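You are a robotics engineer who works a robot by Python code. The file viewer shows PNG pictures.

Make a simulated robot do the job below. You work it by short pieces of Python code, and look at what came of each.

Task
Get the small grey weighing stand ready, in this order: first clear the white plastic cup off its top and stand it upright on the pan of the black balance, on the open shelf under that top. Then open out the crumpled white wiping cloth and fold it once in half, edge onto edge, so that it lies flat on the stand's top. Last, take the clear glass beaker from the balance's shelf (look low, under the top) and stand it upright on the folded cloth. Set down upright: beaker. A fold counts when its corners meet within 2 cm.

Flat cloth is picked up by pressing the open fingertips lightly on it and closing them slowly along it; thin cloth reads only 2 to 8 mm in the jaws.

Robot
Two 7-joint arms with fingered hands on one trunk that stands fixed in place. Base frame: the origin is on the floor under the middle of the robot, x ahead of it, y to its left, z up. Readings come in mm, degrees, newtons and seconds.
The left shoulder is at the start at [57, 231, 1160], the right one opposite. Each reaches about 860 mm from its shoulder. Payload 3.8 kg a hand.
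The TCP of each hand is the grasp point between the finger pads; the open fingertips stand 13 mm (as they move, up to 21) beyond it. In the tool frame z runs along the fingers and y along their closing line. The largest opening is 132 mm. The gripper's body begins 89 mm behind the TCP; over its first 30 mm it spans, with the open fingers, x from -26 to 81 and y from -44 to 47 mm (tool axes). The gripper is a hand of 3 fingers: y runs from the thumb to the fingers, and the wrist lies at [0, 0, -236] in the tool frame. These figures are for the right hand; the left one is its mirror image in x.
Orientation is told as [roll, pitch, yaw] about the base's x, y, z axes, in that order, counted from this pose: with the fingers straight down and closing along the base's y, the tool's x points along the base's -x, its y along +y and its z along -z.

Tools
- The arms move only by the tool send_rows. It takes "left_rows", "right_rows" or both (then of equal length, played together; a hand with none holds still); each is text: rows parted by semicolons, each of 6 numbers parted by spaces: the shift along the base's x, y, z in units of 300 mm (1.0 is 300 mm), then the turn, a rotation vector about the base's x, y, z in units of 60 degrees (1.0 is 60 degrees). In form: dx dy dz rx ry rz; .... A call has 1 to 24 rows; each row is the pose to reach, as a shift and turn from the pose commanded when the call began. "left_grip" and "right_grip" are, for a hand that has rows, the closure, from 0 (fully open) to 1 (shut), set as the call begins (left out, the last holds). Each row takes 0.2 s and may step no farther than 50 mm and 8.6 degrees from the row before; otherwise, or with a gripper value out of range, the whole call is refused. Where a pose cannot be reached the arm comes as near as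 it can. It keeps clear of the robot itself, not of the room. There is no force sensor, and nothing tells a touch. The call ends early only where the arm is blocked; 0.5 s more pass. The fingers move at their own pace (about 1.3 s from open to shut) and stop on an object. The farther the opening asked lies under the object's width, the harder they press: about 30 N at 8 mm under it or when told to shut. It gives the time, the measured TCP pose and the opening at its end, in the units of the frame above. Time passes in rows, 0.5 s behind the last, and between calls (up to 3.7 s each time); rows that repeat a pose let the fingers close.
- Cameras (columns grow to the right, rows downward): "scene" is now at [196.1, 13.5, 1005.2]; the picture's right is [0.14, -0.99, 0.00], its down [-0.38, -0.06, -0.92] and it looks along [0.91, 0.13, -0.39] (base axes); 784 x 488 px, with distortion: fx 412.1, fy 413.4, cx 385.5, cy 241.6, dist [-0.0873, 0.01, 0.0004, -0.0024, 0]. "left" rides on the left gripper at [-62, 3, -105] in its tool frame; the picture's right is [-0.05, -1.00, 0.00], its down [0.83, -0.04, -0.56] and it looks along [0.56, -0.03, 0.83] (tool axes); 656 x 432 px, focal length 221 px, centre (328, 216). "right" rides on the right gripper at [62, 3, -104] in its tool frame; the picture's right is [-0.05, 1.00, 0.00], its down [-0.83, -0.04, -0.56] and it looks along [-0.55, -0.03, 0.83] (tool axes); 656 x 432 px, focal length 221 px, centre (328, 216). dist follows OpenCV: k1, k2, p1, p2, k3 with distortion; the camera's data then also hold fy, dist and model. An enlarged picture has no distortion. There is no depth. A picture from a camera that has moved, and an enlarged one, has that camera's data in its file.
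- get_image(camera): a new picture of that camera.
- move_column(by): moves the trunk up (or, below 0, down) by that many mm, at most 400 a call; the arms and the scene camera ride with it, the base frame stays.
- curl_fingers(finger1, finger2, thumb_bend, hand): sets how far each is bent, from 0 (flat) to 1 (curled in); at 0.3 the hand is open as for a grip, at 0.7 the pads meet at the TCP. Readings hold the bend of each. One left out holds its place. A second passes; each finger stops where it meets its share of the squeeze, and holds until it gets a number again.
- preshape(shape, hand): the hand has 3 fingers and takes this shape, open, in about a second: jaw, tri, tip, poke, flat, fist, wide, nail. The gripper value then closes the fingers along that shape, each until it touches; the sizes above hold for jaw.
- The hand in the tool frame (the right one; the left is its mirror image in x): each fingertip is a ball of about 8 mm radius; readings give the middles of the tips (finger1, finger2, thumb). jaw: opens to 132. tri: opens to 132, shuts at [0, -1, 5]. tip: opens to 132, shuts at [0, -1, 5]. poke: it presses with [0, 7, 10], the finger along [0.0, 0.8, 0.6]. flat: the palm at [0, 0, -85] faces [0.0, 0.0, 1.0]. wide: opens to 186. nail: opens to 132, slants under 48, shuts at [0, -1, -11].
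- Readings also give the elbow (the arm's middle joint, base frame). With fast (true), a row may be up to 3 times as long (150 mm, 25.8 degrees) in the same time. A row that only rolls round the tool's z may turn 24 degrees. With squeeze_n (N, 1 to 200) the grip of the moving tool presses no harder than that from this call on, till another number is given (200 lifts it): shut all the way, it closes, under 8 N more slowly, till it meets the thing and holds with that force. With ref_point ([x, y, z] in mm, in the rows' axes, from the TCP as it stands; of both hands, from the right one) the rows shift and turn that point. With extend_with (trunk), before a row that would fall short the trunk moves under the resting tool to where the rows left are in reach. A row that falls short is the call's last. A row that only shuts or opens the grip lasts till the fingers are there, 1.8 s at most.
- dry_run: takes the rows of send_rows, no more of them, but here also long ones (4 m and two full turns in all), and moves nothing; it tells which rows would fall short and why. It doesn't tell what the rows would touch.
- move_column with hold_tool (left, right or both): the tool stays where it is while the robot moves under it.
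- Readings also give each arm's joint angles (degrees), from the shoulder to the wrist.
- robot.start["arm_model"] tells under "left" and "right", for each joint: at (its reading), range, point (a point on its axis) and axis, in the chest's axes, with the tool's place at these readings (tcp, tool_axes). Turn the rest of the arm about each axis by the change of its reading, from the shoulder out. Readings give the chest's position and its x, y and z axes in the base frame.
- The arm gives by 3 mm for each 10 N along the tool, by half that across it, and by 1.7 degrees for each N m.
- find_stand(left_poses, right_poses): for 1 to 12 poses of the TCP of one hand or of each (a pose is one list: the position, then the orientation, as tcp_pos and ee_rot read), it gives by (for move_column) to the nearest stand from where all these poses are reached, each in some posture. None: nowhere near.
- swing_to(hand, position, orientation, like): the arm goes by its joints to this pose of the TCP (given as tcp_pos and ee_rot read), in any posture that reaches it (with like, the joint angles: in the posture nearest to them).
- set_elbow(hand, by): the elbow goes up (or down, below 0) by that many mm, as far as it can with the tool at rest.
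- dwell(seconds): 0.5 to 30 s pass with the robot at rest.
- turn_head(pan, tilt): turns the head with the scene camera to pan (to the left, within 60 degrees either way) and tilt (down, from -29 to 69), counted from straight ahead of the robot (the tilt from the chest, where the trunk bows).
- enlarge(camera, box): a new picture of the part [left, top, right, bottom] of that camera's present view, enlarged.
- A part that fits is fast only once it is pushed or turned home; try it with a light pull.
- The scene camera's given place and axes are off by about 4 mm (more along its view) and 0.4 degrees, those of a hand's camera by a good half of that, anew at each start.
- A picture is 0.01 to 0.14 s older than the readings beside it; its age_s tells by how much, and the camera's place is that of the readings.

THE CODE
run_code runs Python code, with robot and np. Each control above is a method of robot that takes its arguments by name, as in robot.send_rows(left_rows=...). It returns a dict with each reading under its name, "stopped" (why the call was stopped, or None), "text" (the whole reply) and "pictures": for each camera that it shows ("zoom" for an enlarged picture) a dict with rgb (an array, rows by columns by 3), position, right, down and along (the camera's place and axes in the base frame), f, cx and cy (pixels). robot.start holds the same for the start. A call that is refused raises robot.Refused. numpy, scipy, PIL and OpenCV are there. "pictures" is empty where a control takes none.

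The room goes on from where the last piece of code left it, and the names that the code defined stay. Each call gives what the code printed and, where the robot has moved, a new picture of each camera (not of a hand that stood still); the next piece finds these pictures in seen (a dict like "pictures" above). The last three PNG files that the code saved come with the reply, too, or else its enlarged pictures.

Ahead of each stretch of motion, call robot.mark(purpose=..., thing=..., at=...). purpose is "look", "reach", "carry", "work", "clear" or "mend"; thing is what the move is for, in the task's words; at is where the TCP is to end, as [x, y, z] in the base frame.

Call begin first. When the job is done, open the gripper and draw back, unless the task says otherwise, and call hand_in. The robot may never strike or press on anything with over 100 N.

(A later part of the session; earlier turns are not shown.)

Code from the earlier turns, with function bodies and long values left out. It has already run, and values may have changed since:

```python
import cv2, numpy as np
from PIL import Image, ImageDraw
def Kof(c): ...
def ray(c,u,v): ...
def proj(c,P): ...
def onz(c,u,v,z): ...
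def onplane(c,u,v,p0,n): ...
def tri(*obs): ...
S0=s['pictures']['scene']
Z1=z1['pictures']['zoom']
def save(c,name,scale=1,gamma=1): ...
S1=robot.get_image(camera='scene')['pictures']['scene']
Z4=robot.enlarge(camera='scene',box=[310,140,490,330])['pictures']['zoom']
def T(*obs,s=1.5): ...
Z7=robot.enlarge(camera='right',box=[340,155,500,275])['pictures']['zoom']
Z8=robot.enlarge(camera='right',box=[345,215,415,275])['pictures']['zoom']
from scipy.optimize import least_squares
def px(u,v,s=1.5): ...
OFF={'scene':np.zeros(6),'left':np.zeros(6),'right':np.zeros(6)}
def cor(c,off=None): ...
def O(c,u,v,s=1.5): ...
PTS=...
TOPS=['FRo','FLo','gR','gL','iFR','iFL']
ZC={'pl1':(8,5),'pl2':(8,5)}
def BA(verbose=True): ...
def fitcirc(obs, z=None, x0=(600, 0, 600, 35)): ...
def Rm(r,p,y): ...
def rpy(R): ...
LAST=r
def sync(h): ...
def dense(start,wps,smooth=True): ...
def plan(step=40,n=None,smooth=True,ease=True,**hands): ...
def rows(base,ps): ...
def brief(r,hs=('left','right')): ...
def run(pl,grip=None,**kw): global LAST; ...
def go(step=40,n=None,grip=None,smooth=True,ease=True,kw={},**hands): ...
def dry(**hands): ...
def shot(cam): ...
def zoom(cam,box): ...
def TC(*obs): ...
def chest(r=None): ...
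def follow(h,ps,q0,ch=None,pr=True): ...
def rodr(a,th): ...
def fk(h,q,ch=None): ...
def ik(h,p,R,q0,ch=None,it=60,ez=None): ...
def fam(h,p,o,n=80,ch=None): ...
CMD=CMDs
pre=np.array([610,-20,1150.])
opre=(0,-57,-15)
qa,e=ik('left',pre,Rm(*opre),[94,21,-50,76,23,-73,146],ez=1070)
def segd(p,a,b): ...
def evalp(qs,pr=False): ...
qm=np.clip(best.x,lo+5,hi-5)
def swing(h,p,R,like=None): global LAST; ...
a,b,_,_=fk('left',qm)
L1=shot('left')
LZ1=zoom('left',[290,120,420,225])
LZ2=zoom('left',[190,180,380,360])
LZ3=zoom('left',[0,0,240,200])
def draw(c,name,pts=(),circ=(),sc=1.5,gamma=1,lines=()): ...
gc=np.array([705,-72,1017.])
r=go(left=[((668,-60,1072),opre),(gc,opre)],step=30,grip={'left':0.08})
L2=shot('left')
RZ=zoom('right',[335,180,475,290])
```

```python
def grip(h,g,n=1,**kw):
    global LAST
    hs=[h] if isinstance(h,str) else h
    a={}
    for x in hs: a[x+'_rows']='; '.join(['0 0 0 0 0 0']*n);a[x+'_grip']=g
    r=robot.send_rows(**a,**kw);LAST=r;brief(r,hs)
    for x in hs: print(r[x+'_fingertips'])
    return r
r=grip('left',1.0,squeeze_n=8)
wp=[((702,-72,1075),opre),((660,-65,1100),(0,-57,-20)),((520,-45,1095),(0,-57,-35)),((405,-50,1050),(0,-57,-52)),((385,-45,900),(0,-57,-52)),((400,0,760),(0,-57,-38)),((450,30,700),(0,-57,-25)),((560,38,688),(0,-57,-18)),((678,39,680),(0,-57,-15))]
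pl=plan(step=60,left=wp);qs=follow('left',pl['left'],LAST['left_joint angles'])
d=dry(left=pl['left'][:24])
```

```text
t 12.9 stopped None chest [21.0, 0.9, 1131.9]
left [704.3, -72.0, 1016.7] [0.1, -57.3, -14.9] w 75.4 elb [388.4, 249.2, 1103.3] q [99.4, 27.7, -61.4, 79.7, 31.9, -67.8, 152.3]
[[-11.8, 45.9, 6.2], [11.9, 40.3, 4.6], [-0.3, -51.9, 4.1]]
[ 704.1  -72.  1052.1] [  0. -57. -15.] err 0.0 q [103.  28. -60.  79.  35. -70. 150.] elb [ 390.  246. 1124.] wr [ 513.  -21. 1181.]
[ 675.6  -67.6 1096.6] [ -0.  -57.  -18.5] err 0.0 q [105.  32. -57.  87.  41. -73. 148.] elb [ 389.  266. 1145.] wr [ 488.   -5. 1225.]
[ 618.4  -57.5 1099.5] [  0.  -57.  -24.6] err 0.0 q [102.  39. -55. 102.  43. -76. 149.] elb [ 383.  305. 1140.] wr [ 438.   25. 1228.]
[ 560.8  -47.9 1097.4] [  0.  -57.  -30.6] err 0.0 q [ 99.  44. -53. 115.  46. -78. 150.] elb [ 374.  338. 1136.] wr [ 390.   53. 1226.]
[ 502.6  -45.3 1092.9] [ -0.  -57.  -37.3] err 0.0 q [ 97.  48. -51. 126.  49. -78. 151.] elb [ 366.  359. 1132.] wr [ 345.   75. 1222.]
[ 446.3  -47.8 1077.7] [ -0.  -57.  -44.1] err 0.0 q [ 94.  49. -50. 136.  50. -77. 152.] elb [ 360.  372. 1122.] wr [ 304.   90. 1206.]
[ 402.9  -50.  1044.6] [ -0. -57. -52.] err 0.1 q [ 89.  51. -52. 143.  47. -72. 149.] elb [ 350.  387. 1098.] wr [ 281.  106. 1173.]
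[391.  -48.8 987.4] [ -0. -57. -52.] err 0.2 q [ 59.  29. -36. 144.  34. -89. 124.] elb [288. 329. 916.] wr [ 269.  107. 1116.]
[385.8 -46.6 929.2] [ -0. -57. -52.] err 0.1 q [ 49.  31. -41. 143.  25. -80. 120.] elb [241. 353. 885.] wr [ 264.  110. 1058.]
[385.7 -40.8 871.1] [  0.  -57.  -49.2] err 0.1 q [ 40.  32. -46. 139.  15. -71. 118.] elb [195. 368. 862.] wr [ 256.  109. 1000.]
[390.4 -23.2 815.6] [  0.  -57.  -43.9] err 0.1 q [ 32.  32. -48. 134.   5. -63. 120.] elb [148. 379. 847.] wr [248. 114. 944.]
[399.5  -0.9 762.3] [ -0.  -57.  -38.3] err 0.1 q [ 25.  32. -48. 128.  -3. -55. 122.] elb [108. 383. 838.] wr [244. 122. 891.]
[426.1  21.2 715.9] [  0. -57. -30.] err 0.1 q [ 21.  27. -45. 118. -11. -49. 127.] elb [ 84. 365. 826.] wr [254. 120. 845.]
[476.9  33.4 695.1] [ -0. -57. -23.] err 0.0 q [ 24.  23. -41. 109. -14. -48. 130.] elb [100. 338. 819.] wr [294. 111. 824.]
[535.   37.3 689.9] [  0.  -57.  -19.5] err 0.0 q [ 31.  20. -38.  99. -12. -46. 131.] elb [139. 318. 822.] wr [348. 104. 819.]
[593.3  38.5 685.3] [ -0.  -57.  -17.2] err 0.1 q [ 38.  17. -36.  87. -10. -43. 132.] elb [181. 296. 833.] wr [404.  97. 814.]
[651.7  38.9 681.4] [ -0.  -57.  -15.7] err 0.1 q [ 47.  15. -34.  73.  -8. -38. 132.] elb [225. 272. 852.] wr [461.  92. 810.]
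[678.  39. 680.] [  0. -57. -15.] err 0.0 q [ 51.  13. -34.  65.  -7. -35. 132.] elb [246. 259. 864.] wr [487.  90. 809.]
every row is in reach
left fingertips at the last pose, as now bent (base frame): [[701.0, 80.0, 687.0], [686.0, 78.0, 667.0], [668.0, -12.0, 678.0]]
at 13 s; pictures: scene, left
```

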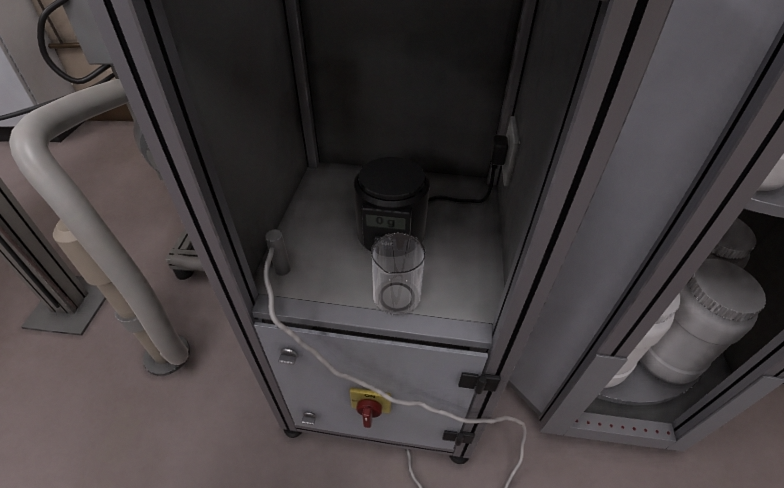

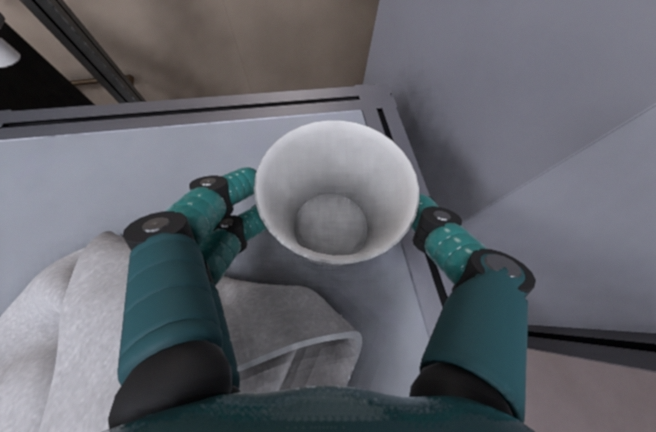

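```python
robot.mark(purpose='carry',thing='white plastic cup',at=[678,40,661])
wp=[((704,-72,1075),opre),((665,-66,1105),(0,-57,-20)),((520,-50,1098),(0,-57,-35)),((405,-55,1060),(0,-57,-52)),((385,-48,900),(0,-57,-52)),((400,0,765),(0,-57,-38)),((470,33,700),(0,-57,-24))]
r=go(left=wp,step=42)
```

```text
t 17.7 stopped None chest [20.9, 0.8, 1132.1]
left [470.2, 31.5, 700.6] [-0.2, -57.2, -24.0] w 72.8 elb [101.9, 346.6, 820.0] q [23.9, 24.4, -42.3, 110.6, -13.4, -47.9, 130.3]
at 18 s; pictures: scene, left
```

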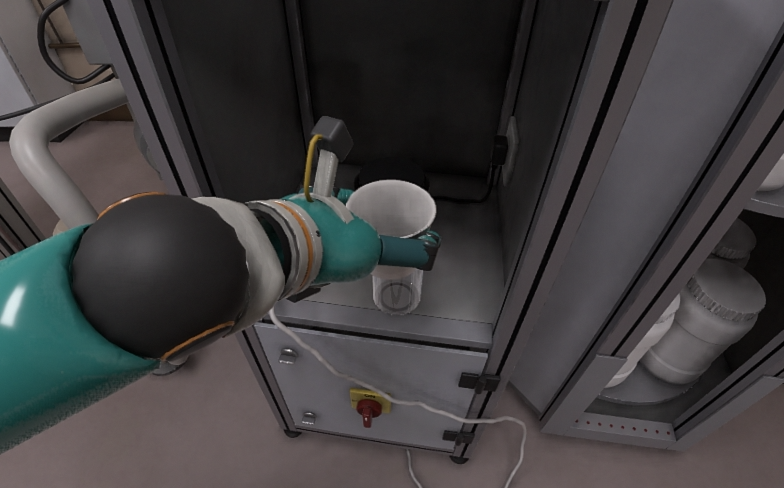

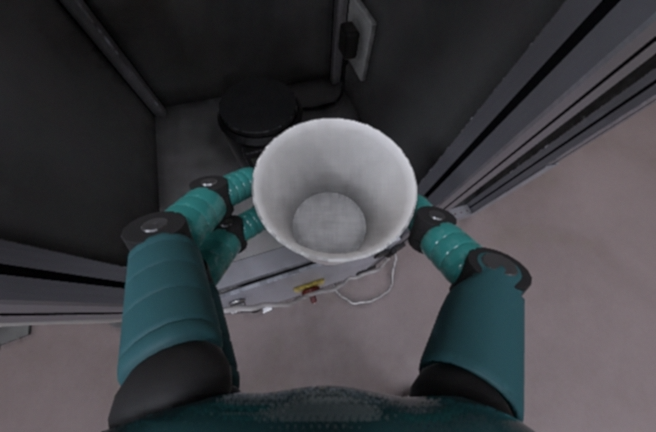

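```python
L3=shot('left');S3=shot('scene')
LZ4=zoom('left',[195,65,325,170]);LZ5=zoom('left',[230,105,440,275]);SZ=zoom('scene',[320,160,470,290])
draw(LZ4,'a.png',circ=[(683,37.4,608,49)],gamma=.5)
def cuppose(r):
    p=np.array(r['left_tcp_pos']);R=Rm(*r['left_ee_rot']);return p,R
p0_,R0_=np.array([704.3,-72,1016.7]),Rm(.1,-57.3,-14.9)
rimT=R0_.T@(np.array([708.5,-76.5,1034])-p0_);baseT=R0_.T@(np.array([708.5,-76.5,964])-p0_)
p,R=cuppose(LAST);rim=p+R@rimT;base=p+R@baseT;print(rim,base)
draw(LZ5,'b.png',circ=[(*rim,41.7),(*base,30)]);draw(SZ,'c.png',circ=[(*rim,41.7),(*base,30)],gamma=.6)
```

```text
[473.7  26.4 717.9] [473.5  26.3 647.9]
at 18 s; pictures: a.png, b.png, c.png
```

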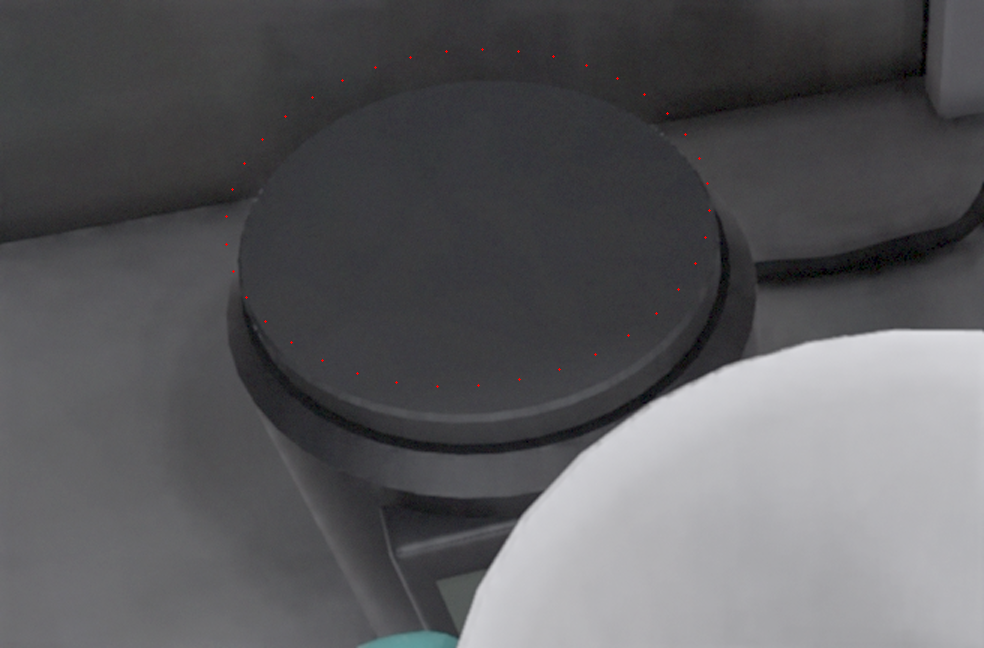

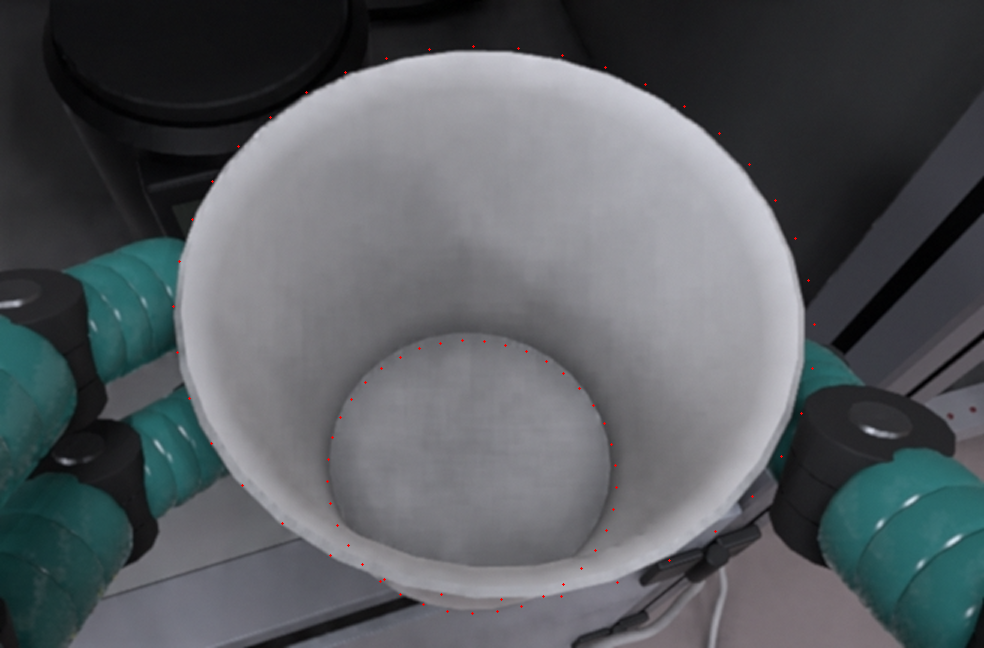

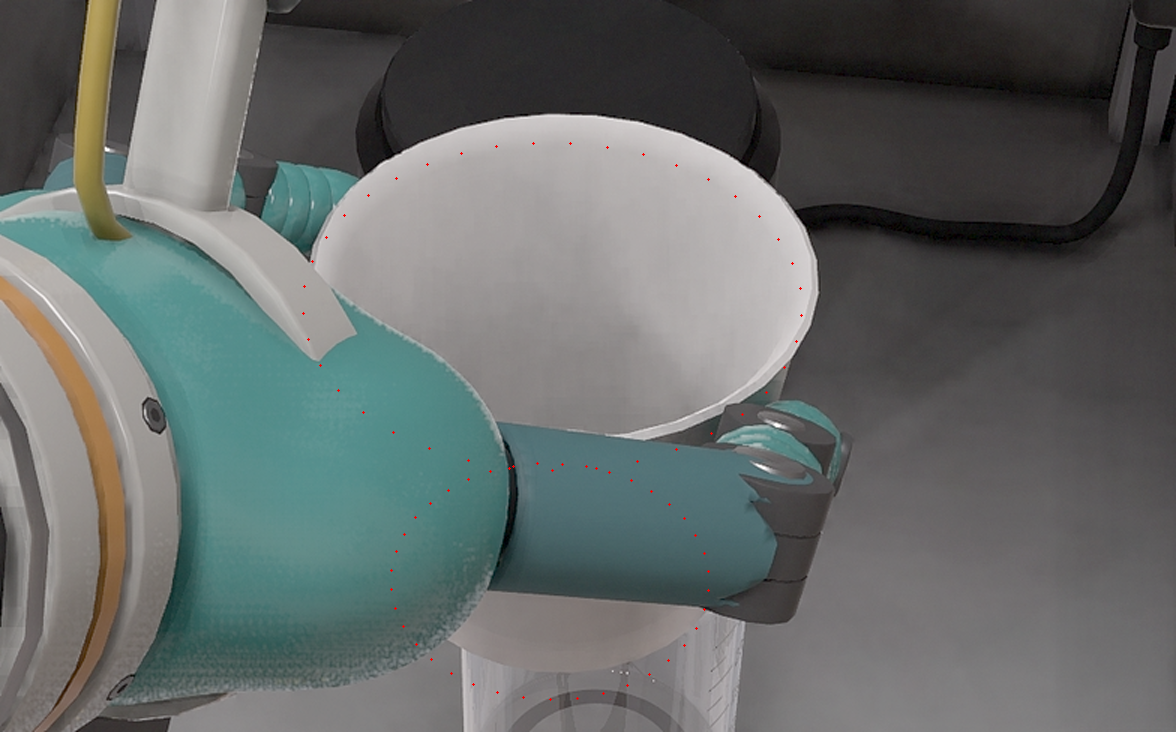

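```python
panL=[(240,262),(720,240),(490,80),(470,413),(300,138),(640,118),(320,378),(640,358)]
panS=[(429,145),(683,145),(556,68),(556,217),(470,198),(645,196),(470,90),(645,92)]
rimL=[(176,310),(805,335),(490,50),(490,596),(270,122),(700,128),(250,490),(740,508)]
rimS=[(818,280),(560,114),(400,155),(730,160),(315,255),(740,402),(660,437)]
LZ1r=[(244,295),(662,315),(440,131),(470,483),(300,180),(580,174),(320,425),(600,439)]
def circres(cc,pts,x,sc=1.5):
    # x: cx,cy,cz,r ; residual in mm on the plane
    r=[]
    for u,v in pts:
        o,d=ray(cc,*px(u,v,sc));P=o+d*(x[2]-o[2])/d[2]
        e=P[:2]-x[:2];rr=np.linalg.norm(e);tn=np.array([-e[1],e[0],0])/rr
        n=np.cross(d,tn);n/=np.linalg.norm(n)
        r.append((rr-x[3])*abs(n[:2]@e/rr))
    return np.array(r)
CIRC={'pan':([683,37,608,49],[(LZ4,panL),(Z4,panS)]),
 'rimheld':([474,26,718,42],[(LZ5,rimL),(SZ,rimS)]),
 'rim0':([709,-74,1035,42],[(LZ1,LZ1r),(Z8,[(268,412),(654,378),(480,254),(440,538),(330,305),(590,283),(600,480),(320,503)])])}
PTS['iBR']=[O(Z7,103,603),O(LZ1,528,61)];TOPS.append('iBR')
PTS['iFR'].append(O(LZ2,965,532));del PTS['pan']
PTS['wpost']=[O(LZ3,351,81),O(Z1,231,83,1)]
def BA(verbose=True):
    names=list(PTS); cams=['scene','left','right'];cn=list(CIRC)
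    x0=np.r_[np.concatenate([OFF[c] for c in cams]),965,np.concatenate([tri(*PTS[n])[0] for n in names]),np.concatenate([CIRC[n][0] for n in cn])]
    sig={'scene':np.array([3,3,5,.3,.3,.3]),'left':np.array([1.8,1.8,3,.2,.2,.2]),'right':np.array([1.8,1.8,3,.2,.2,.2])};k0=19+3*len(names)
    def f(x):
        off={c:x[6*i:6*i+6] for i,c in enumerate(cams)};r=[off[c]/sig[c] for c in cams];cache={}
        def C(c):
            if id(c) not in cache: cache[id(c)]=cor(c,off)
            return cache[id(c)]
        for i,n in enumerate(names):
            P=x[19+3*i:22+3*i]
            for c,u,v in PTS[n]:
                r.append((proj(C(c),P)[0]-[u,v])/max(1.0,c['f']*0.002))
            if n in TOPS: r.append([(P[2]-x[18])/.7])
            if n in ZC: r.append([(P[2]-ZC[n][0])/ZC[n][1]])
        for i,n in enumerate(cn):
            for c,pts in CIRC[n][1]: r.append(circres(C(c),pts,x[k0+4*i:k0+4*i+4])/.7)
        r.append([(x[k0+7]-x[k0+11])/.2])
        return np.concatenate(r)
    sol=least_squares(f,x0,loss='soft_l1',f_scale=2,max_nfev=25);x=sol.x
    for i,c in enumerate(cams): OFF[c]=x[6*i:6*i+6]
    W={n:x[19+3*i:22+3*i] for i,n in enumerate(names)}
    for i,n in enumerate(cn): W[n]=x[k0+4*i:k0+4*i+4]
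    print('cost',sol.cost,'top',x[18]); print({c:np.round(o,2).tolist() for c,o in OFF.items()})
    for n in names: print(n,W[n],[round(float(np.linalg.norm(proj(cor(c),W[n])[0]-[u,v])/c['f']*1000),1) for c,u,v in PTS[n]])
    for n in cn: print(n,W[n],[circres(cor(c),p,W[n]).round(1) for c,p in CIRC[n][1]])
    return W,x[18]
W,ZT=BA()
```

```text
cost 17.391431316482016 top 959.9031482333427
{'scene': [0.2, 6.07, -3.08, -0.03, 0.37, 0.17], 'left': [0.31, -2.33, -1.12, -0.2, -0.16, -0.02], 'right': [1.17, 0.53, 0.83, -0.17, 0.14, -0.15]}
FRo [ 472.1 -153.7  959.6] [1.7, 0.3, 1.0]
FLo [500.1 263.4 959.8] [1.6, 0.4, 1.3]
gR [ 493.9 -116.7  959.8] [0.3, 0.3]
gL [517.2 225.6 960.1] [0.7, 1.2]
iFR [ 513.4 -116.5  960.2] [1.9, 1.2, 2.7, 0.1]
iFL [536.2 222.8 959.9] [0.1, 0.2]
hinge [ 465.4 -112.7  412.9] [0.3, 0.3, 0.5]
yTL [482.3  88.2 311.6] [0.1, 0.1, 0.1]
yTR [478.   20.6 312.3] [0.4, 0.6, 0.7]
dTL [497.5 221.1 466.2] [1.2, 1.4, 0.9]
dTR [ 475.6 -111.4  463.1] [0.1, 0.4, 0.5]
post [580.4 196.8 565. ] [0.5, 0.4, 0.5]
pl1 [ 701.3 1095.6    7.7] [1.3, 0.8]
pl2 [700.2 896.6   8.1] [2.2, 1.5]
bb [552.9  18.9 479.4] [1.7, 2.8]
iBR [ 834.5 -138.5  959.8] [0.6, 0.3]
wpost [ 917.7  174.2 1100.2] [0.2, 0.6]
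pan [682.9  37.1 603.   49. ] [array([-0.1,  0.8, -0.4, -0.2,  0.7, -0.6, -0.3, -0.4]), array([ 0.6,  0.5,  0.2, -0.4,  0.3, -0.3, -0.7, -0.3])]
rimheld [477.6  25.2 714.5  42.7] [array([ 0. , -0.5,  0. , -0.1, -0.1, -0.4, -0. ,  0.5]), array([ 0.2,  0.7,  0.1, -0. , -0.2,  0. ,  0.2])]
rim0 [ 713.6  -74.4 1030.    42.6] [array([ 0.5, -0.1, -0. ,  0.6,  0. , -0.1, -0.9,  0.2]), array([-0. ,  0.1,  0.1,  0.1, -0. , -0.6, -0.1, -0.3])]
at 18 s; pictures: none, as the robot has not moved
```

```python
r=go(left=[((600,40,690),(0,-57,-17)),((668,42,680),opre),((674.7,42.2,668),opre),((674.7,42.2,659.5),opre)],step=24)
SZ=zoom('scene',[320,120,470,290]);draw(SZ,'c.png',gamma=.6)
```

```text
t 20.3 stopped None chest [20.8, 0.9, 1132.2]
left [676.1, 43.1, 660.2] [-0.2, -57.2, -15.0] w 72.8 elb [246.0, 253.5, 862.5] q [50.5, 12.9, -34.1, 61.5, -9.4, -30.7, 134.5]
at 20 s; pictures: scene, left, c.png
```

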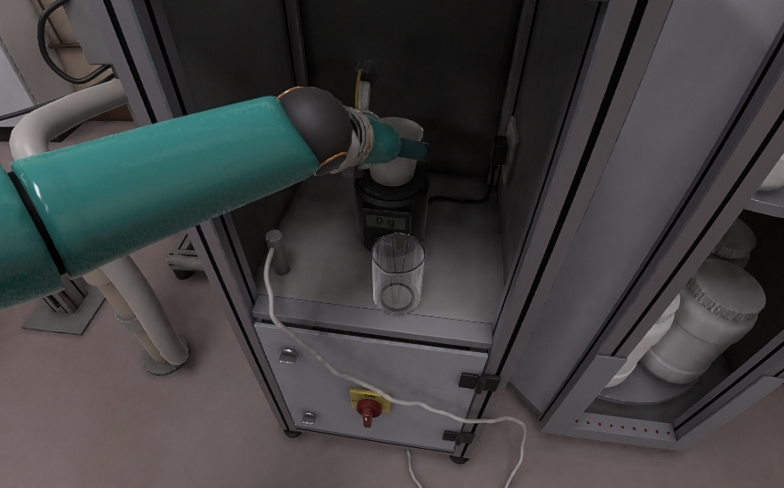

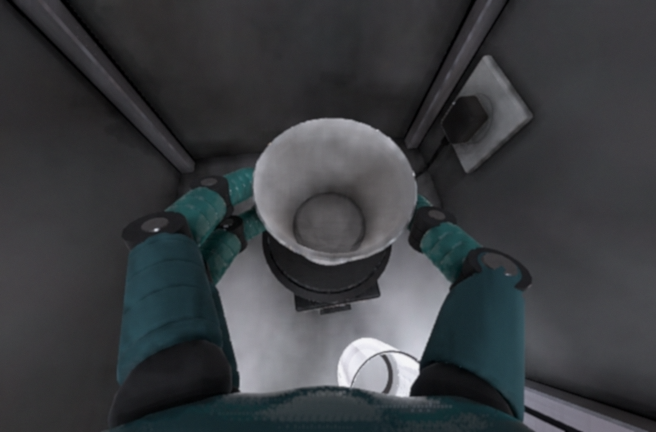

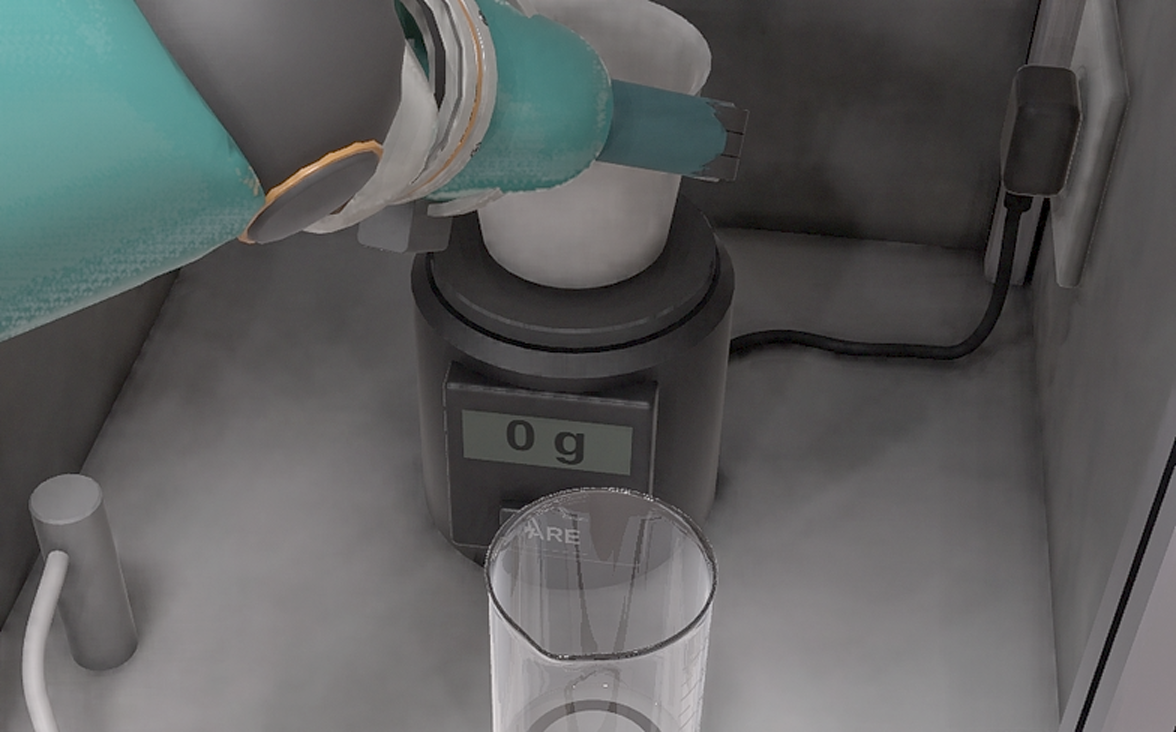

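```python
r=go(left=[((674,41.7,656.5),opre)],n=1)
SZ=zoom('scene',[320,120,470,290]);draw(SZ,'c.png',gamma=.6)
```

```text
t 20.9 stopped None chest [20.8, 0.9, 1132.2]
left [674.0, 42.0, 659.2] [-0.2, -57.3, -15.1] w 72.8 elb [242.3, 253.7, 863.6] q [50.4, 12.5, -33.9, 61.0, -10.0, -30.3, 134.6]
at 21 s; pictures: scene, c.png
```

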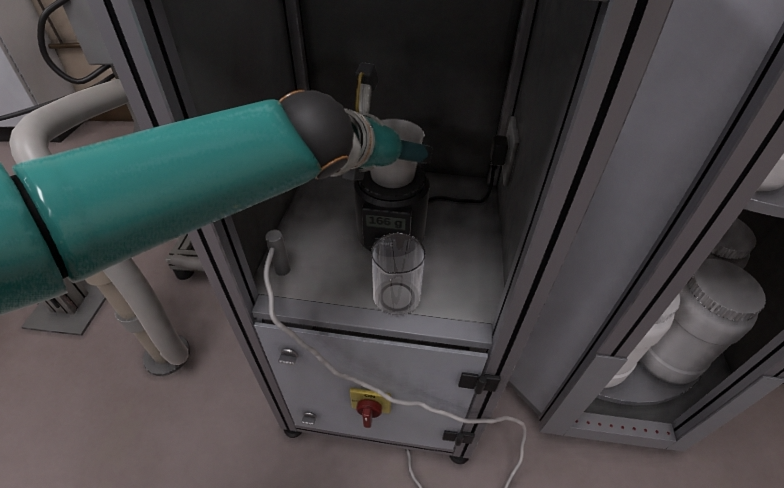

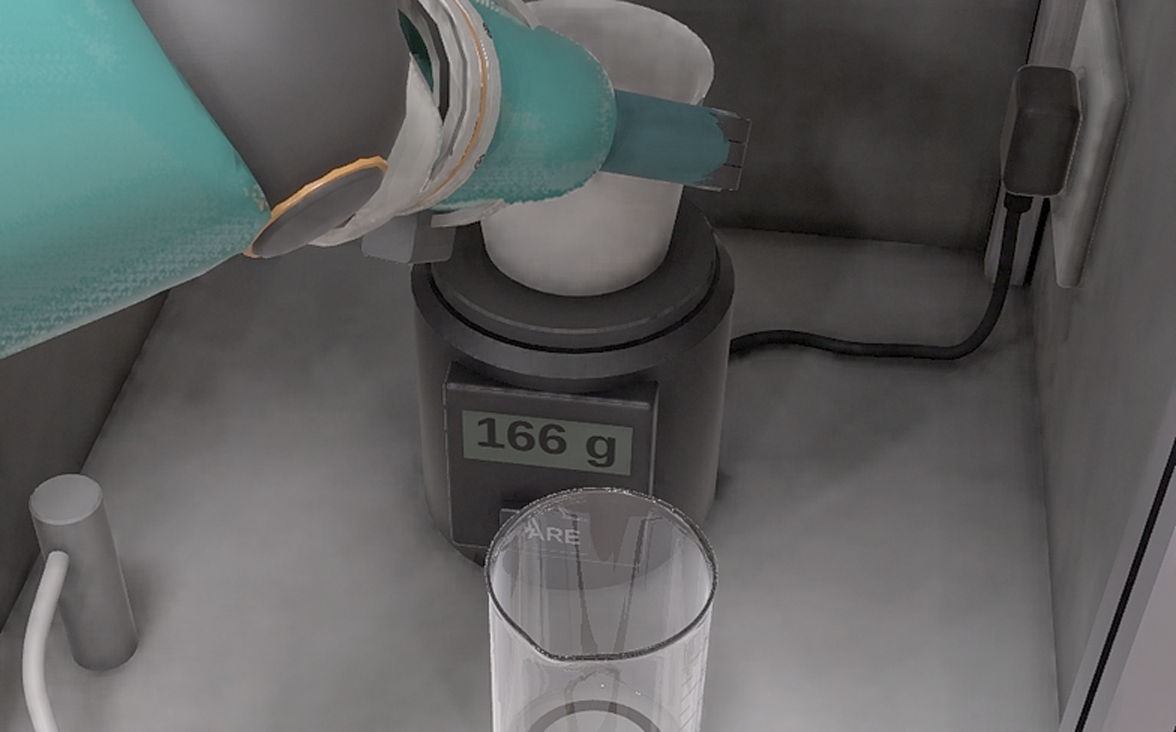

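```python
robot.mark(purpose='clear',thing='white plastic cup',at=[440,30,720])
r=grip('left',0.1)
r=go(left=[((615,56,680),opre),((520,50,700),(0,-57,-20)),((440,30,722),(0,-57,-30))],step=38)
SZ=zoom('scene',[320,120,470,290]);draw(SZ,'a.png',gamma=.6)
L4=shot('left')
RC=zoom('right',[360,160,480,250]);draw(RC,'b.png')
```

```text
t 22.4 stopped None chest [20.9, 0.9, 1132.2]
left [674.4, 41.2, 656.1] [-0.3, -57.2, -15.0] w 119.2 elb [241.5, 255.8, 861.7] q [50.4, 12.5, -33.9, 61.0, -10.0, -30.3, 134.7]
[[-11.9, 67.1, 5.5], [12.7, 67.9, 5.5], [-0.4, -69.1, 4.0]]
t 24.4 stopped None chest [21.5, -1.1, 1132.0]
left [439.8, 31.5, 723.1] [0.2, -57.1, -30.0] w 119.3 elb [97.3, 372.7, 829.3] q [22.7, 29.5, -44.0, 118.7, -8.5, -49.5, 126.7]
at 24 s; pictures: scene, left, a.png, b.png
```

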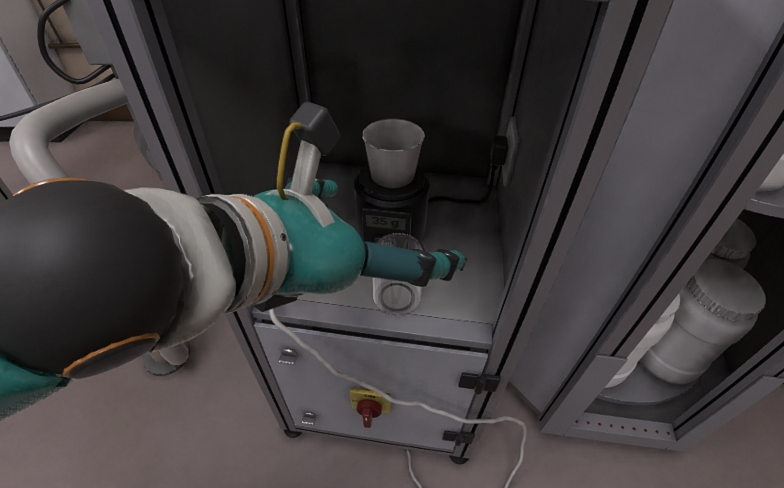

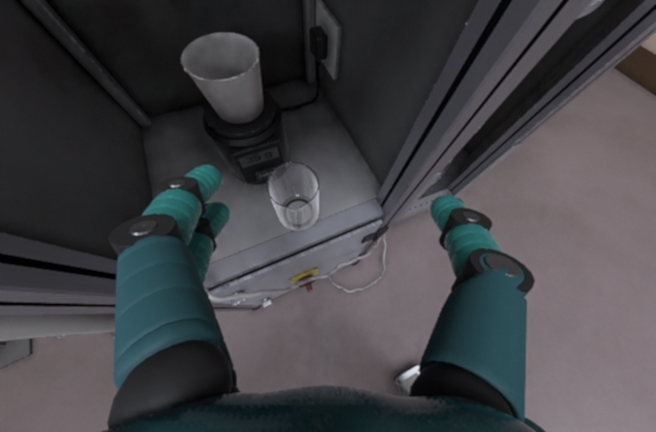

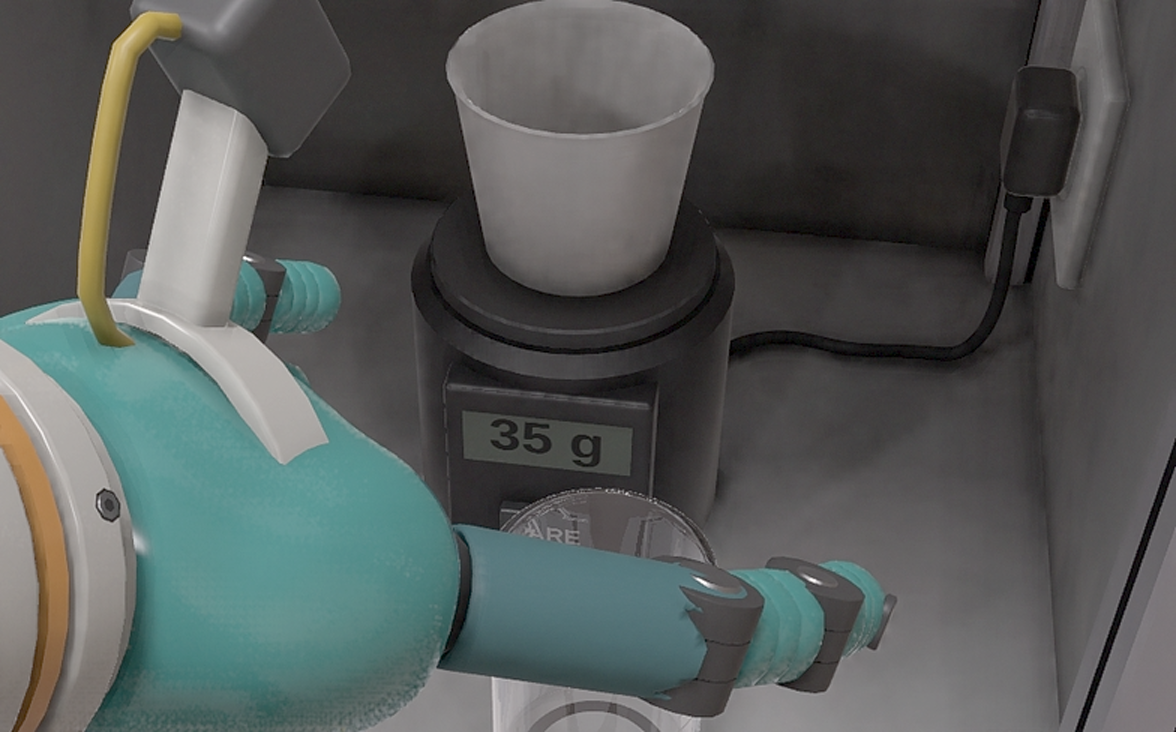

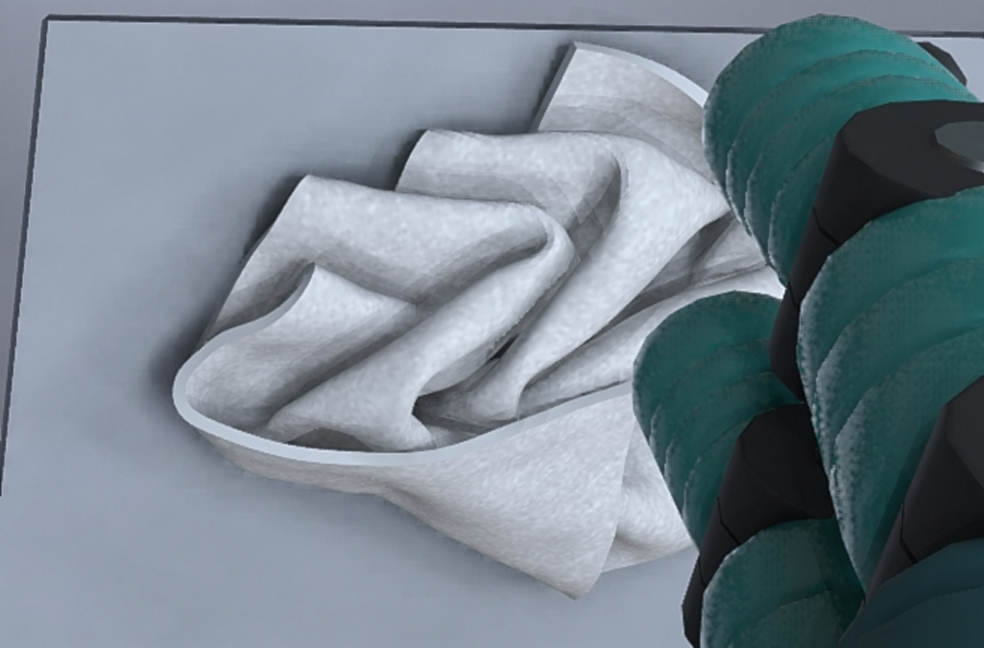

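```python
LB=zoom('left',[240,150,350,240]);draw(LB,'a.png',circ=[(552,19,482,34),(552,19,582,34.5)],gamma=.7)
E={'C1':[O(LZ2,354,302),O(Z1,327,212,1)],
'loop':[O(LZ2,762,205),O(RC,178,390),O(Z1,626,262,1)],
'p1':[O(LZ2,685,355),O(RC,313,263),O(Z1,562,243,1)],
'p2':[O(LZ2,712,428),O(RC,305,177),O(Z1,572,295,1)],
'p3':[O(LZ2,610,488),O(RC,427,130),O(Z1,478,310,1)],
'C2':[O(LZ2,502,613),O(RC,575,43),O(Z1,383,320,1)],
'back':[O(LZ2,319,50),O(RC,578,598)]}
for k,v in E.items(): print(k,TC(*v))
print('left end',onz(cor(Z1),66,300,962),onz(cor(Z1),220,316,962))
save(Z1,'b.png',2,1)
```

```text
C1 (array([ 625.8,   66. , 1006.8]), [0.7, 0.7])
loop (array([634.1, -74.2, 984.8]), [0.8, 0.9, 0.8])
p1 (array([586.2, -36.1, 992.4]), [4.1, 2.7, 3.0])
p2 (array([563.7, -39.2, 974.7]), [1.8, 1.8, 2.7])
p3 (array([552.9,  -1.7, 969.4]), [2.2, 2.1, 2.8])
C2 (array([526.2,  37.1, 968.8]), [3.4, 2.4, 5.4])
back (array([732.9,  78.2, 983. ]), [0.3, 0.3])
left end [672.6 219.  962. ] [594.2 111.2 962. ]
at 24 s; pictures: a.png, b.png
```

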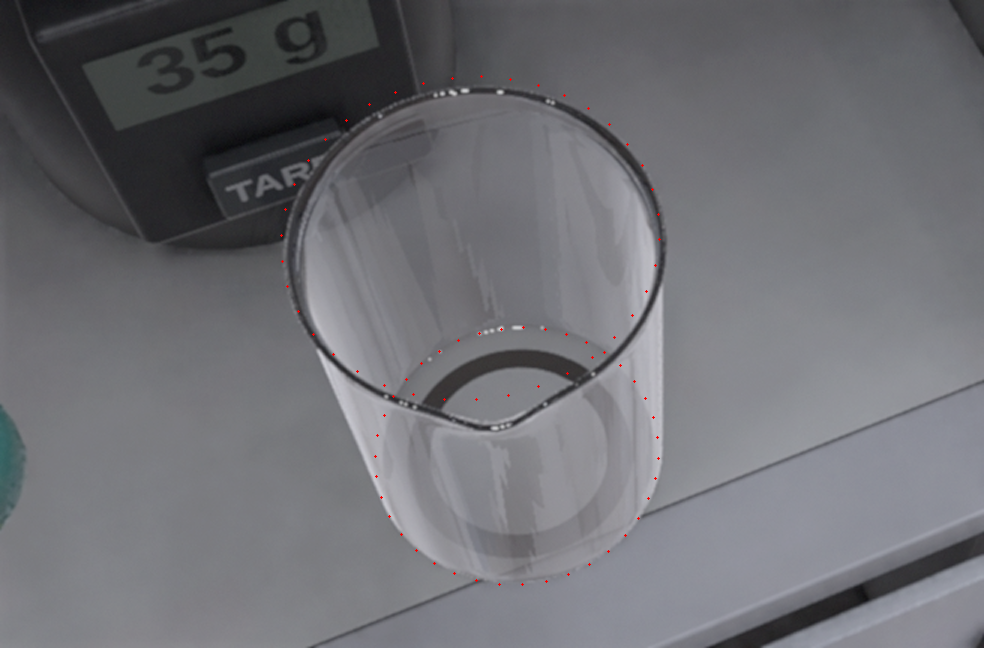

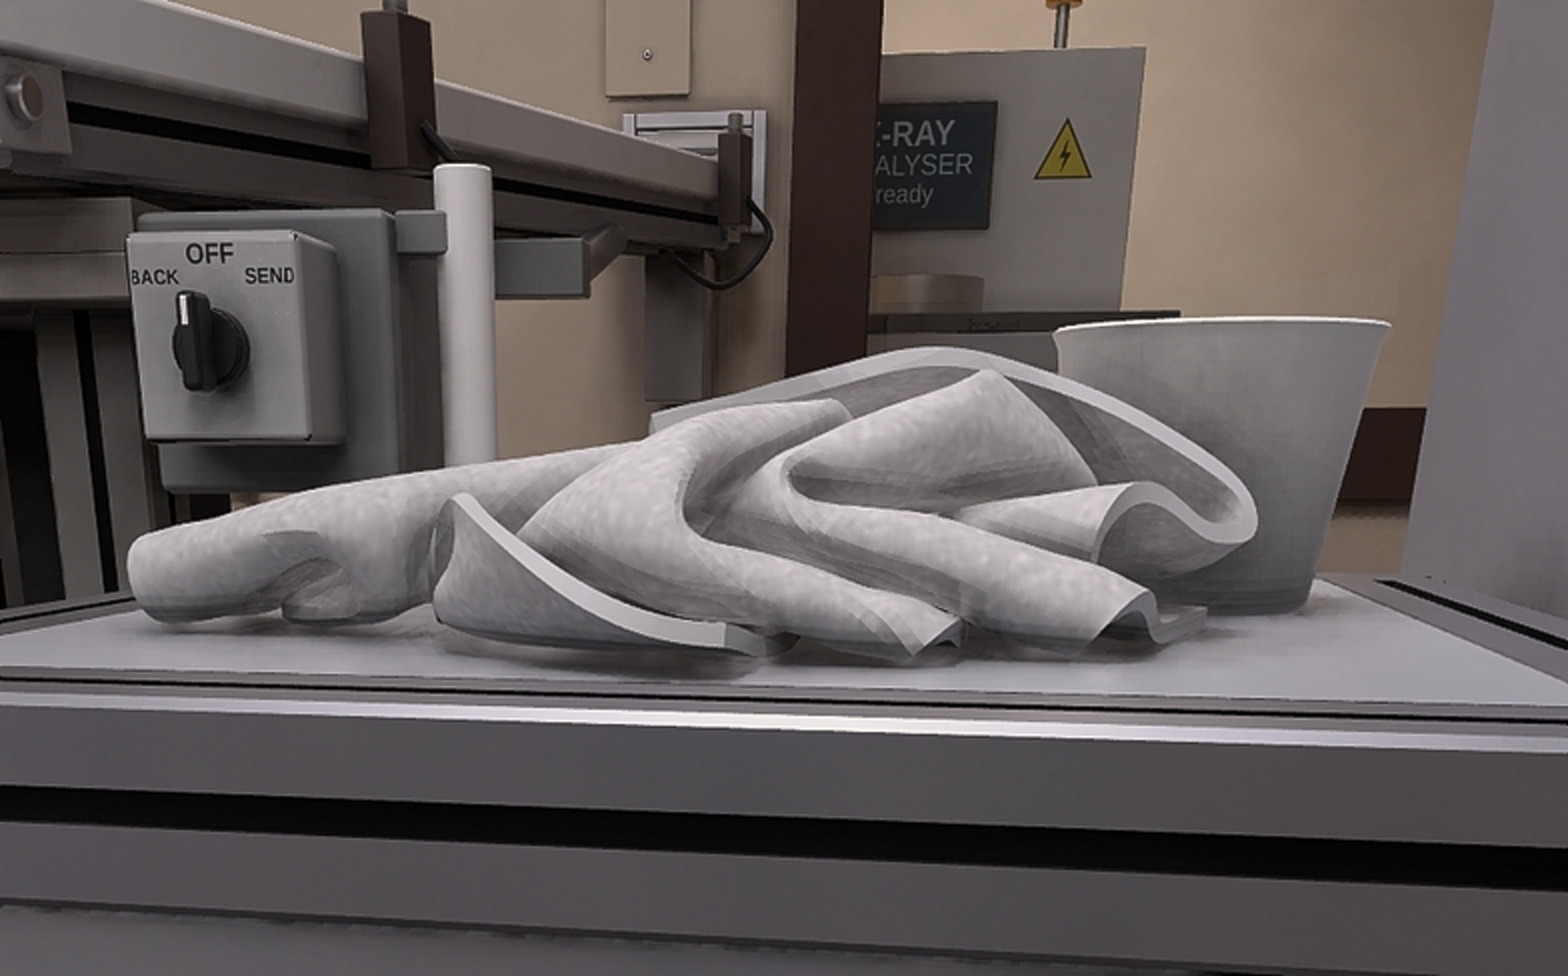

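```python
wp=[((397,-5,790),(0,-57,-42)),((380,-45,900),(0,-57,-52)),((395,-50,1040),(0,-57,-52)),((480,20,1100),(0,-50,-35)),((600,100,1130),(0,-42,-10))]
pl=plan(step=44,left=wp);print(len(pl['left']));d=dry(left=pl['left'][:24])
qs=follow('left',pl['left'][::3]+pl['left'][-1:],LAST['left_joint angles'])
if 'every row' in d['text']:
    robot.mark(purpose='reach',thing='white wiping cloth',at=[600,100,1130])
    r=run(pl,{'left':0})
    r=robot.turn_head(pan=3,tilt=0);LAST=r
```

```text
16
left hand would fall short: row 8, 9 (row 8: the arm would meet the robot's body; short by 45.0 mm and 0.0 degrees; another posture of the arm reaches the last pose; with extend_with the robot looks for a place from which the rows are in reach)
left fingertips at the last pose, as now bent (base frame): [[625.0, 165.0, 1134.0], [607.0, 168.0, 1118.0], [591.0, 32.0, 1127.0]]
[425.   19.9 739.6] [  0.  -57.  -33.3] err 0.0 q [ 24.  31. -45. 123.  -6. -51. 125.] elb [102. 381. 837.] wr [259. 129. 868.]
[384.7 -30.6 846. ] [ -0.  -57.  -47.2] err 0.0 q [ 36.  34. -47. 138.  11. -67. 119.] elb [174. 380. 859.] wr [250. 115. 975.]
[383.6 -48.4 969.5] [ -0. -57. -52.] err 0.2 q [  36.   -7.  -21.  144.   16. -106.   82.] elb [153. 167. 826.] wr [ 262.  108. 1098.]
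[ 425.3  -26.8 1073.3] [ -0.4 -53.8 -43.8] err 0.0 q [  71.   15.  -18.  139.   39. -115.  121.] elb [331. 241. 949.] wr [ 289.  106. 1213.]
[ 516.4   46.1 1113.1] [ -0.6 -47.4 -26.5] err 0.1 q [  82.   30.  -16.  124.   46. -115.  130.] elb [ 365.  303. 1032.] wr [ 362.  126. 1273.]
[ 600.  100. 1130.] [  0. -42. -10.] err 0.0 q [  89.   33.  -18.  104.   41. -115.  130.] elb [ 376.  306. 1076.] wr [ 444.  127. 1306.]
[ 600.  100. 1130.] [  0. -42. -10.] err 0.0 q [  89.   33.  -18.  104.   41. -115.  130.] elb [ 376.  306. 1076.] wr [ 444.  127. 1306.]
at 24 s; pictures: scene
```

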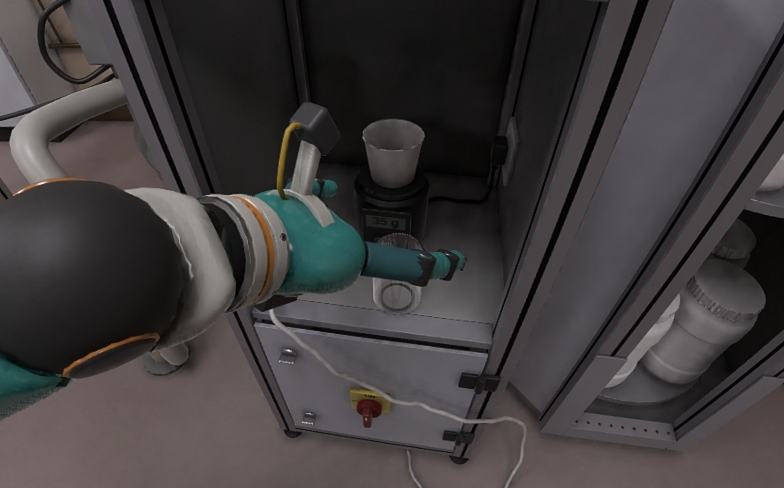

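```python
print('pipe',TC(O(S0,70,310,1),O(S1,30,135,1)))
for wp in ([((395,80,800),(0,-57,-48)),((385,120,930),(0,-57,-60)),((405,125,1040),(0,-55,-58)),((490,115,1105),(0,-50,-36)),((600,100,1130),(0,-42,-10))],
           [((395,100,800),(0,-57,-50)),((385,170,930),(0,-57,-65)),((405,170,1040),(0,-55,-62)),((490,140,1105),(0,-50,-38)),((600,100,1130),(0,-42,-10))]):
    pl=plan(step=44,left=wp);print(len(pl['left']));d=dry(left=pl['left'][:24])
    qs=follow('left',pl['left'][::2]+pl['left'][-1:],LAST['left_joint angles'])
```

```text
pipe (array([537.9, 440.8, 744.4]), [1.0, 1.0])
16
left hand would fall short: row 7, 8 (row 7: joint 4 at its end (1 is at the shoulder); short by 22.0 mm and 1.0 degrees; another posture of the arm reaches the last pose; with extend_with the robot looks for a place from which the rows are in reach)
left fingertips at the last pose, as now bent (base frame): [[625.0, 165.0, 1134.0], [607.0, 168.0, 1118.0], [591.0, 32.0, 1127.0]]
[425.9  43.4 738.8] [ -0.  -57.  -34.2] err 0.0 q [ 23.  36. -44. 124.  -2. -48. 125.] elb [100. 406. 850.] wr [262. 155. 868.]
[394.3  82.  804.5] [ -0.  -57.  -48.5] err 0.0 q [ 27.  59. -42. 136.  20. -40. 120.] elb [127. 497. 942.] wr [263. 230. 933.]
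[386.3 111.6 884.4] [  0.  -57.  -55.9] err 0.0 q [ 35.  80. -39. 143.  41. -30. 118.] elb [ 147.  543. 1056.] wr [ 275.  276. 1013.]
[387.9 122.6 968.9] [ -0.  -56.3 -59.3] err 3.4 q [ 27.  60.   0. 144.  76. -63.  90.] elb [135. 508. 962.] wr [ 292.  294. 1100.]
[ 409.1  124.8 1048. ] [ -0.1 -54.5 -55.8] err 0.1 q [ 44.  65.   2. 142.  83. -71. 104.] elb [ 199.  508. 1015.] wr [ 301.  284. 1185.]
[ 465.9  118.1 1094.3] [ -0.3 -51.2 -41.3] err 0.0 q [ 68.  66. -13. 136.  75. -81. 124.] elb [ 268.  482. 1075.] wr [ 328.  241. 1242.]
[ 525.9  110.3 1117.2] [ -0.6 -47.3 -26.9] err 0.0 q [ 84.  60. -26. 125.  67. -91. 136.] elb [ 320.  435. 1113.] wr [ 372.  191. 1277.]
[ 586.1  102.  1129.5] [ -0.3 -43.  -13. ] err 0.0 q [ 96.  52. -36. 109.  60. -99. 142.] elb [ 356.  381. 1142.] wr [ 429.  139. 1302.]
[ 600.  100. 1130.] [ -0. -42. -10.] err 0.0 q [  98.   50.  -38.  105.   59. -100.  143.] elb [ 362.  368. 1148.] wr [ 444.  127. 1306.]
17
every row is in reach
left fingertips at the last pose, as now bent (base frame): [[625.0, 165.0, 1134.0], [607.0, 168.0, 1118.0], [591.0, 32.0, 1127.0]]
[427.   46.3 737.2] [ -0.  -57.  -34.3] err 0.0 q [ 23.  37. -44. 124.  -2. -47. 125.] elb [100. 408. 852.] wr [263. 158. 866.]
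[395.7  97.1 795.9] [  0.  -57.  -49.1] err 0.1 q [ 26.  62. -42. 135.  21. -35. 120.] elb [123. 508. 956.] wr [266. 247. 925.]
[387.5 147.  865.1] [  0.  -57.  -57.9] err 0.0 q [ 35.  89. -46. 139.  45. -15. 113.] elb [ 136.  553. 1102.] wr [282. 315. 994.]
[385.6 170.  946.3] [ -0.  -56.7 -64.5] err 0.1 q [ 65. 107. -66. 140. 133. -12.  36.] elb [ 121.  546. 1210.] wr [ 301.  348. 1076.]
[ 401.6  170.  1030.7] [ -0.  -55.2 -62.3] err 0.0 q [ 76. 112. -59. 140. 131. -23.  56.] elb [ 100.  541. 1237.] wr [ 311.  342. 1166.]
[ 444.6  157.6 1081.9] [ -0.4 -52.3 -48.8] err 0.0 q [ 83. 104. -48. 138.  99. -37. 105.] elb [ 143.  538. 1223.] wr [ 323.  299. 1226.]
[ 502.7  135.5 1109.6] [ -0.3 -49.1 -34.4] err 0.0 q [ 95.  85. -48. 130.  81. -61. 132.] elb [ 236.  504. 1202.] wr [ 356.  237. 1264.]
[ 558.2  115.4 1125.6] [ -0.6 -44.9 -19.9] err 0.0 q [105.  70. -53. 118.  73. -78. 145.] elb [ 305.  444. 1206.] wr [ 402.  175. 1293.]
[ 600.  100. 1130.] [ -0. -42. -10.] err 0.2 q [110.  60. -58. 105.  69. -86. 150.] elb [ 340.  393. 1215.] wr [ 444.  128. 1306.]
[ 600.  100. 1130.] [ -0. -42. -10.] err 0.2 q [110.  60. -58. 105.  69. -86. 150.] elb [ 340.  393. 1215.] wr [ 444.  128. 1306.]
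at 24 s; pictures: scene
```

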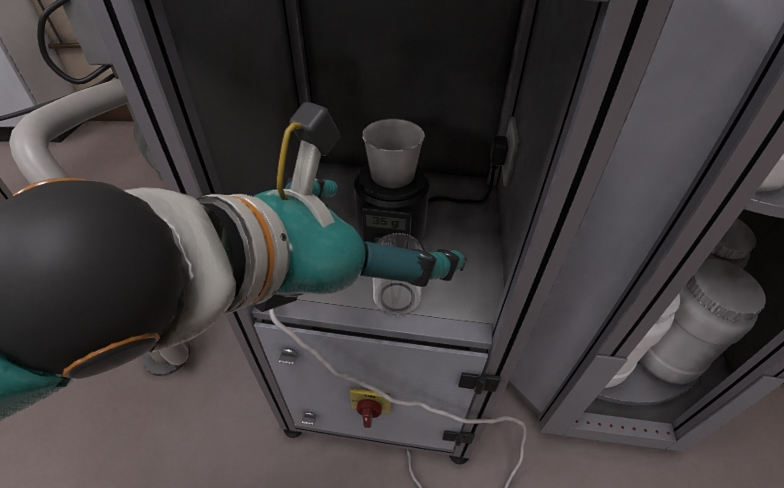

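```python
robot.mark(purpose='reach',thing='white wiping cloth',at=[600,100,1130])
r=run(pl)
r=robot.turn_head(pan=4,tilt=2);LAST=r
S5=shot('scene');L5=shot('left');print(S5['position'])
```

```text
t 29.3 stopped None chest [21.4, -0.9, 1132.0]
left [600.5, 101.6, 1130.2] [0.1, -41.8, -10.3] w 119.2 elb [347.4, 389.3, 1204.3] q [107.8, 58.1, -54.0, 104.9, 67.8, -88.2, 148.8]
[ 195.1    6.6 1039.6]
at 31 s; pictures: scene, left
```

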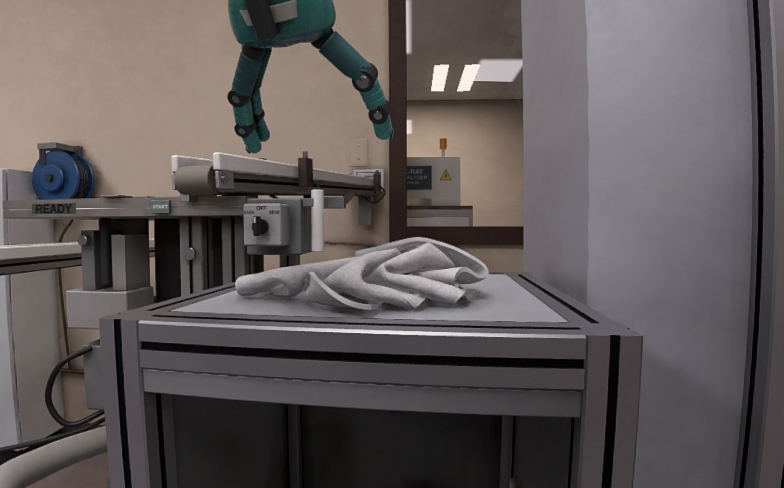

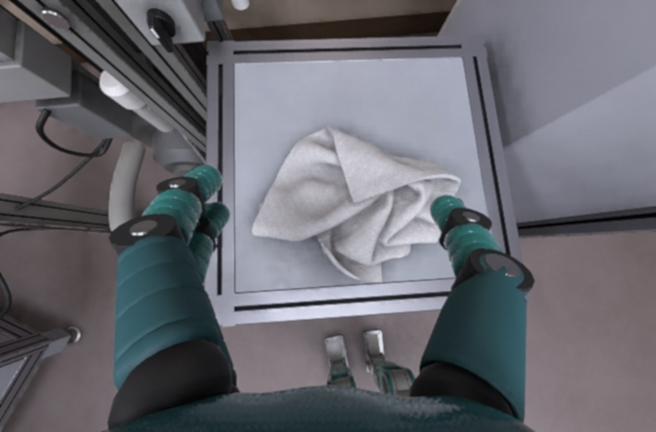

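```python
LC=zoom('left',[235,115,475,290]);SC1=zoom('scene',[225,220,395,326]);SC2=zoom('scene',[345,220,505,320])
def con(c,name,sc=1.5,a=60,b=230):
    im=np.clip((c['rgb'].astype(float)-a)/(b-a),0,1)*255
    Image.fromarray(cv2.resize(im.astype(np.uint8),None,fx=sc,fy=sc,interpolation=cv2.INTER_CUBIC)).save(name)
con(LC,'a.png',2);con(SC1,'b.png',1.5,20,220);con(SC2,'c.png',1.5,20,220)
```

```text
at 31 s; pictures: a.png, b.png, c.png
```

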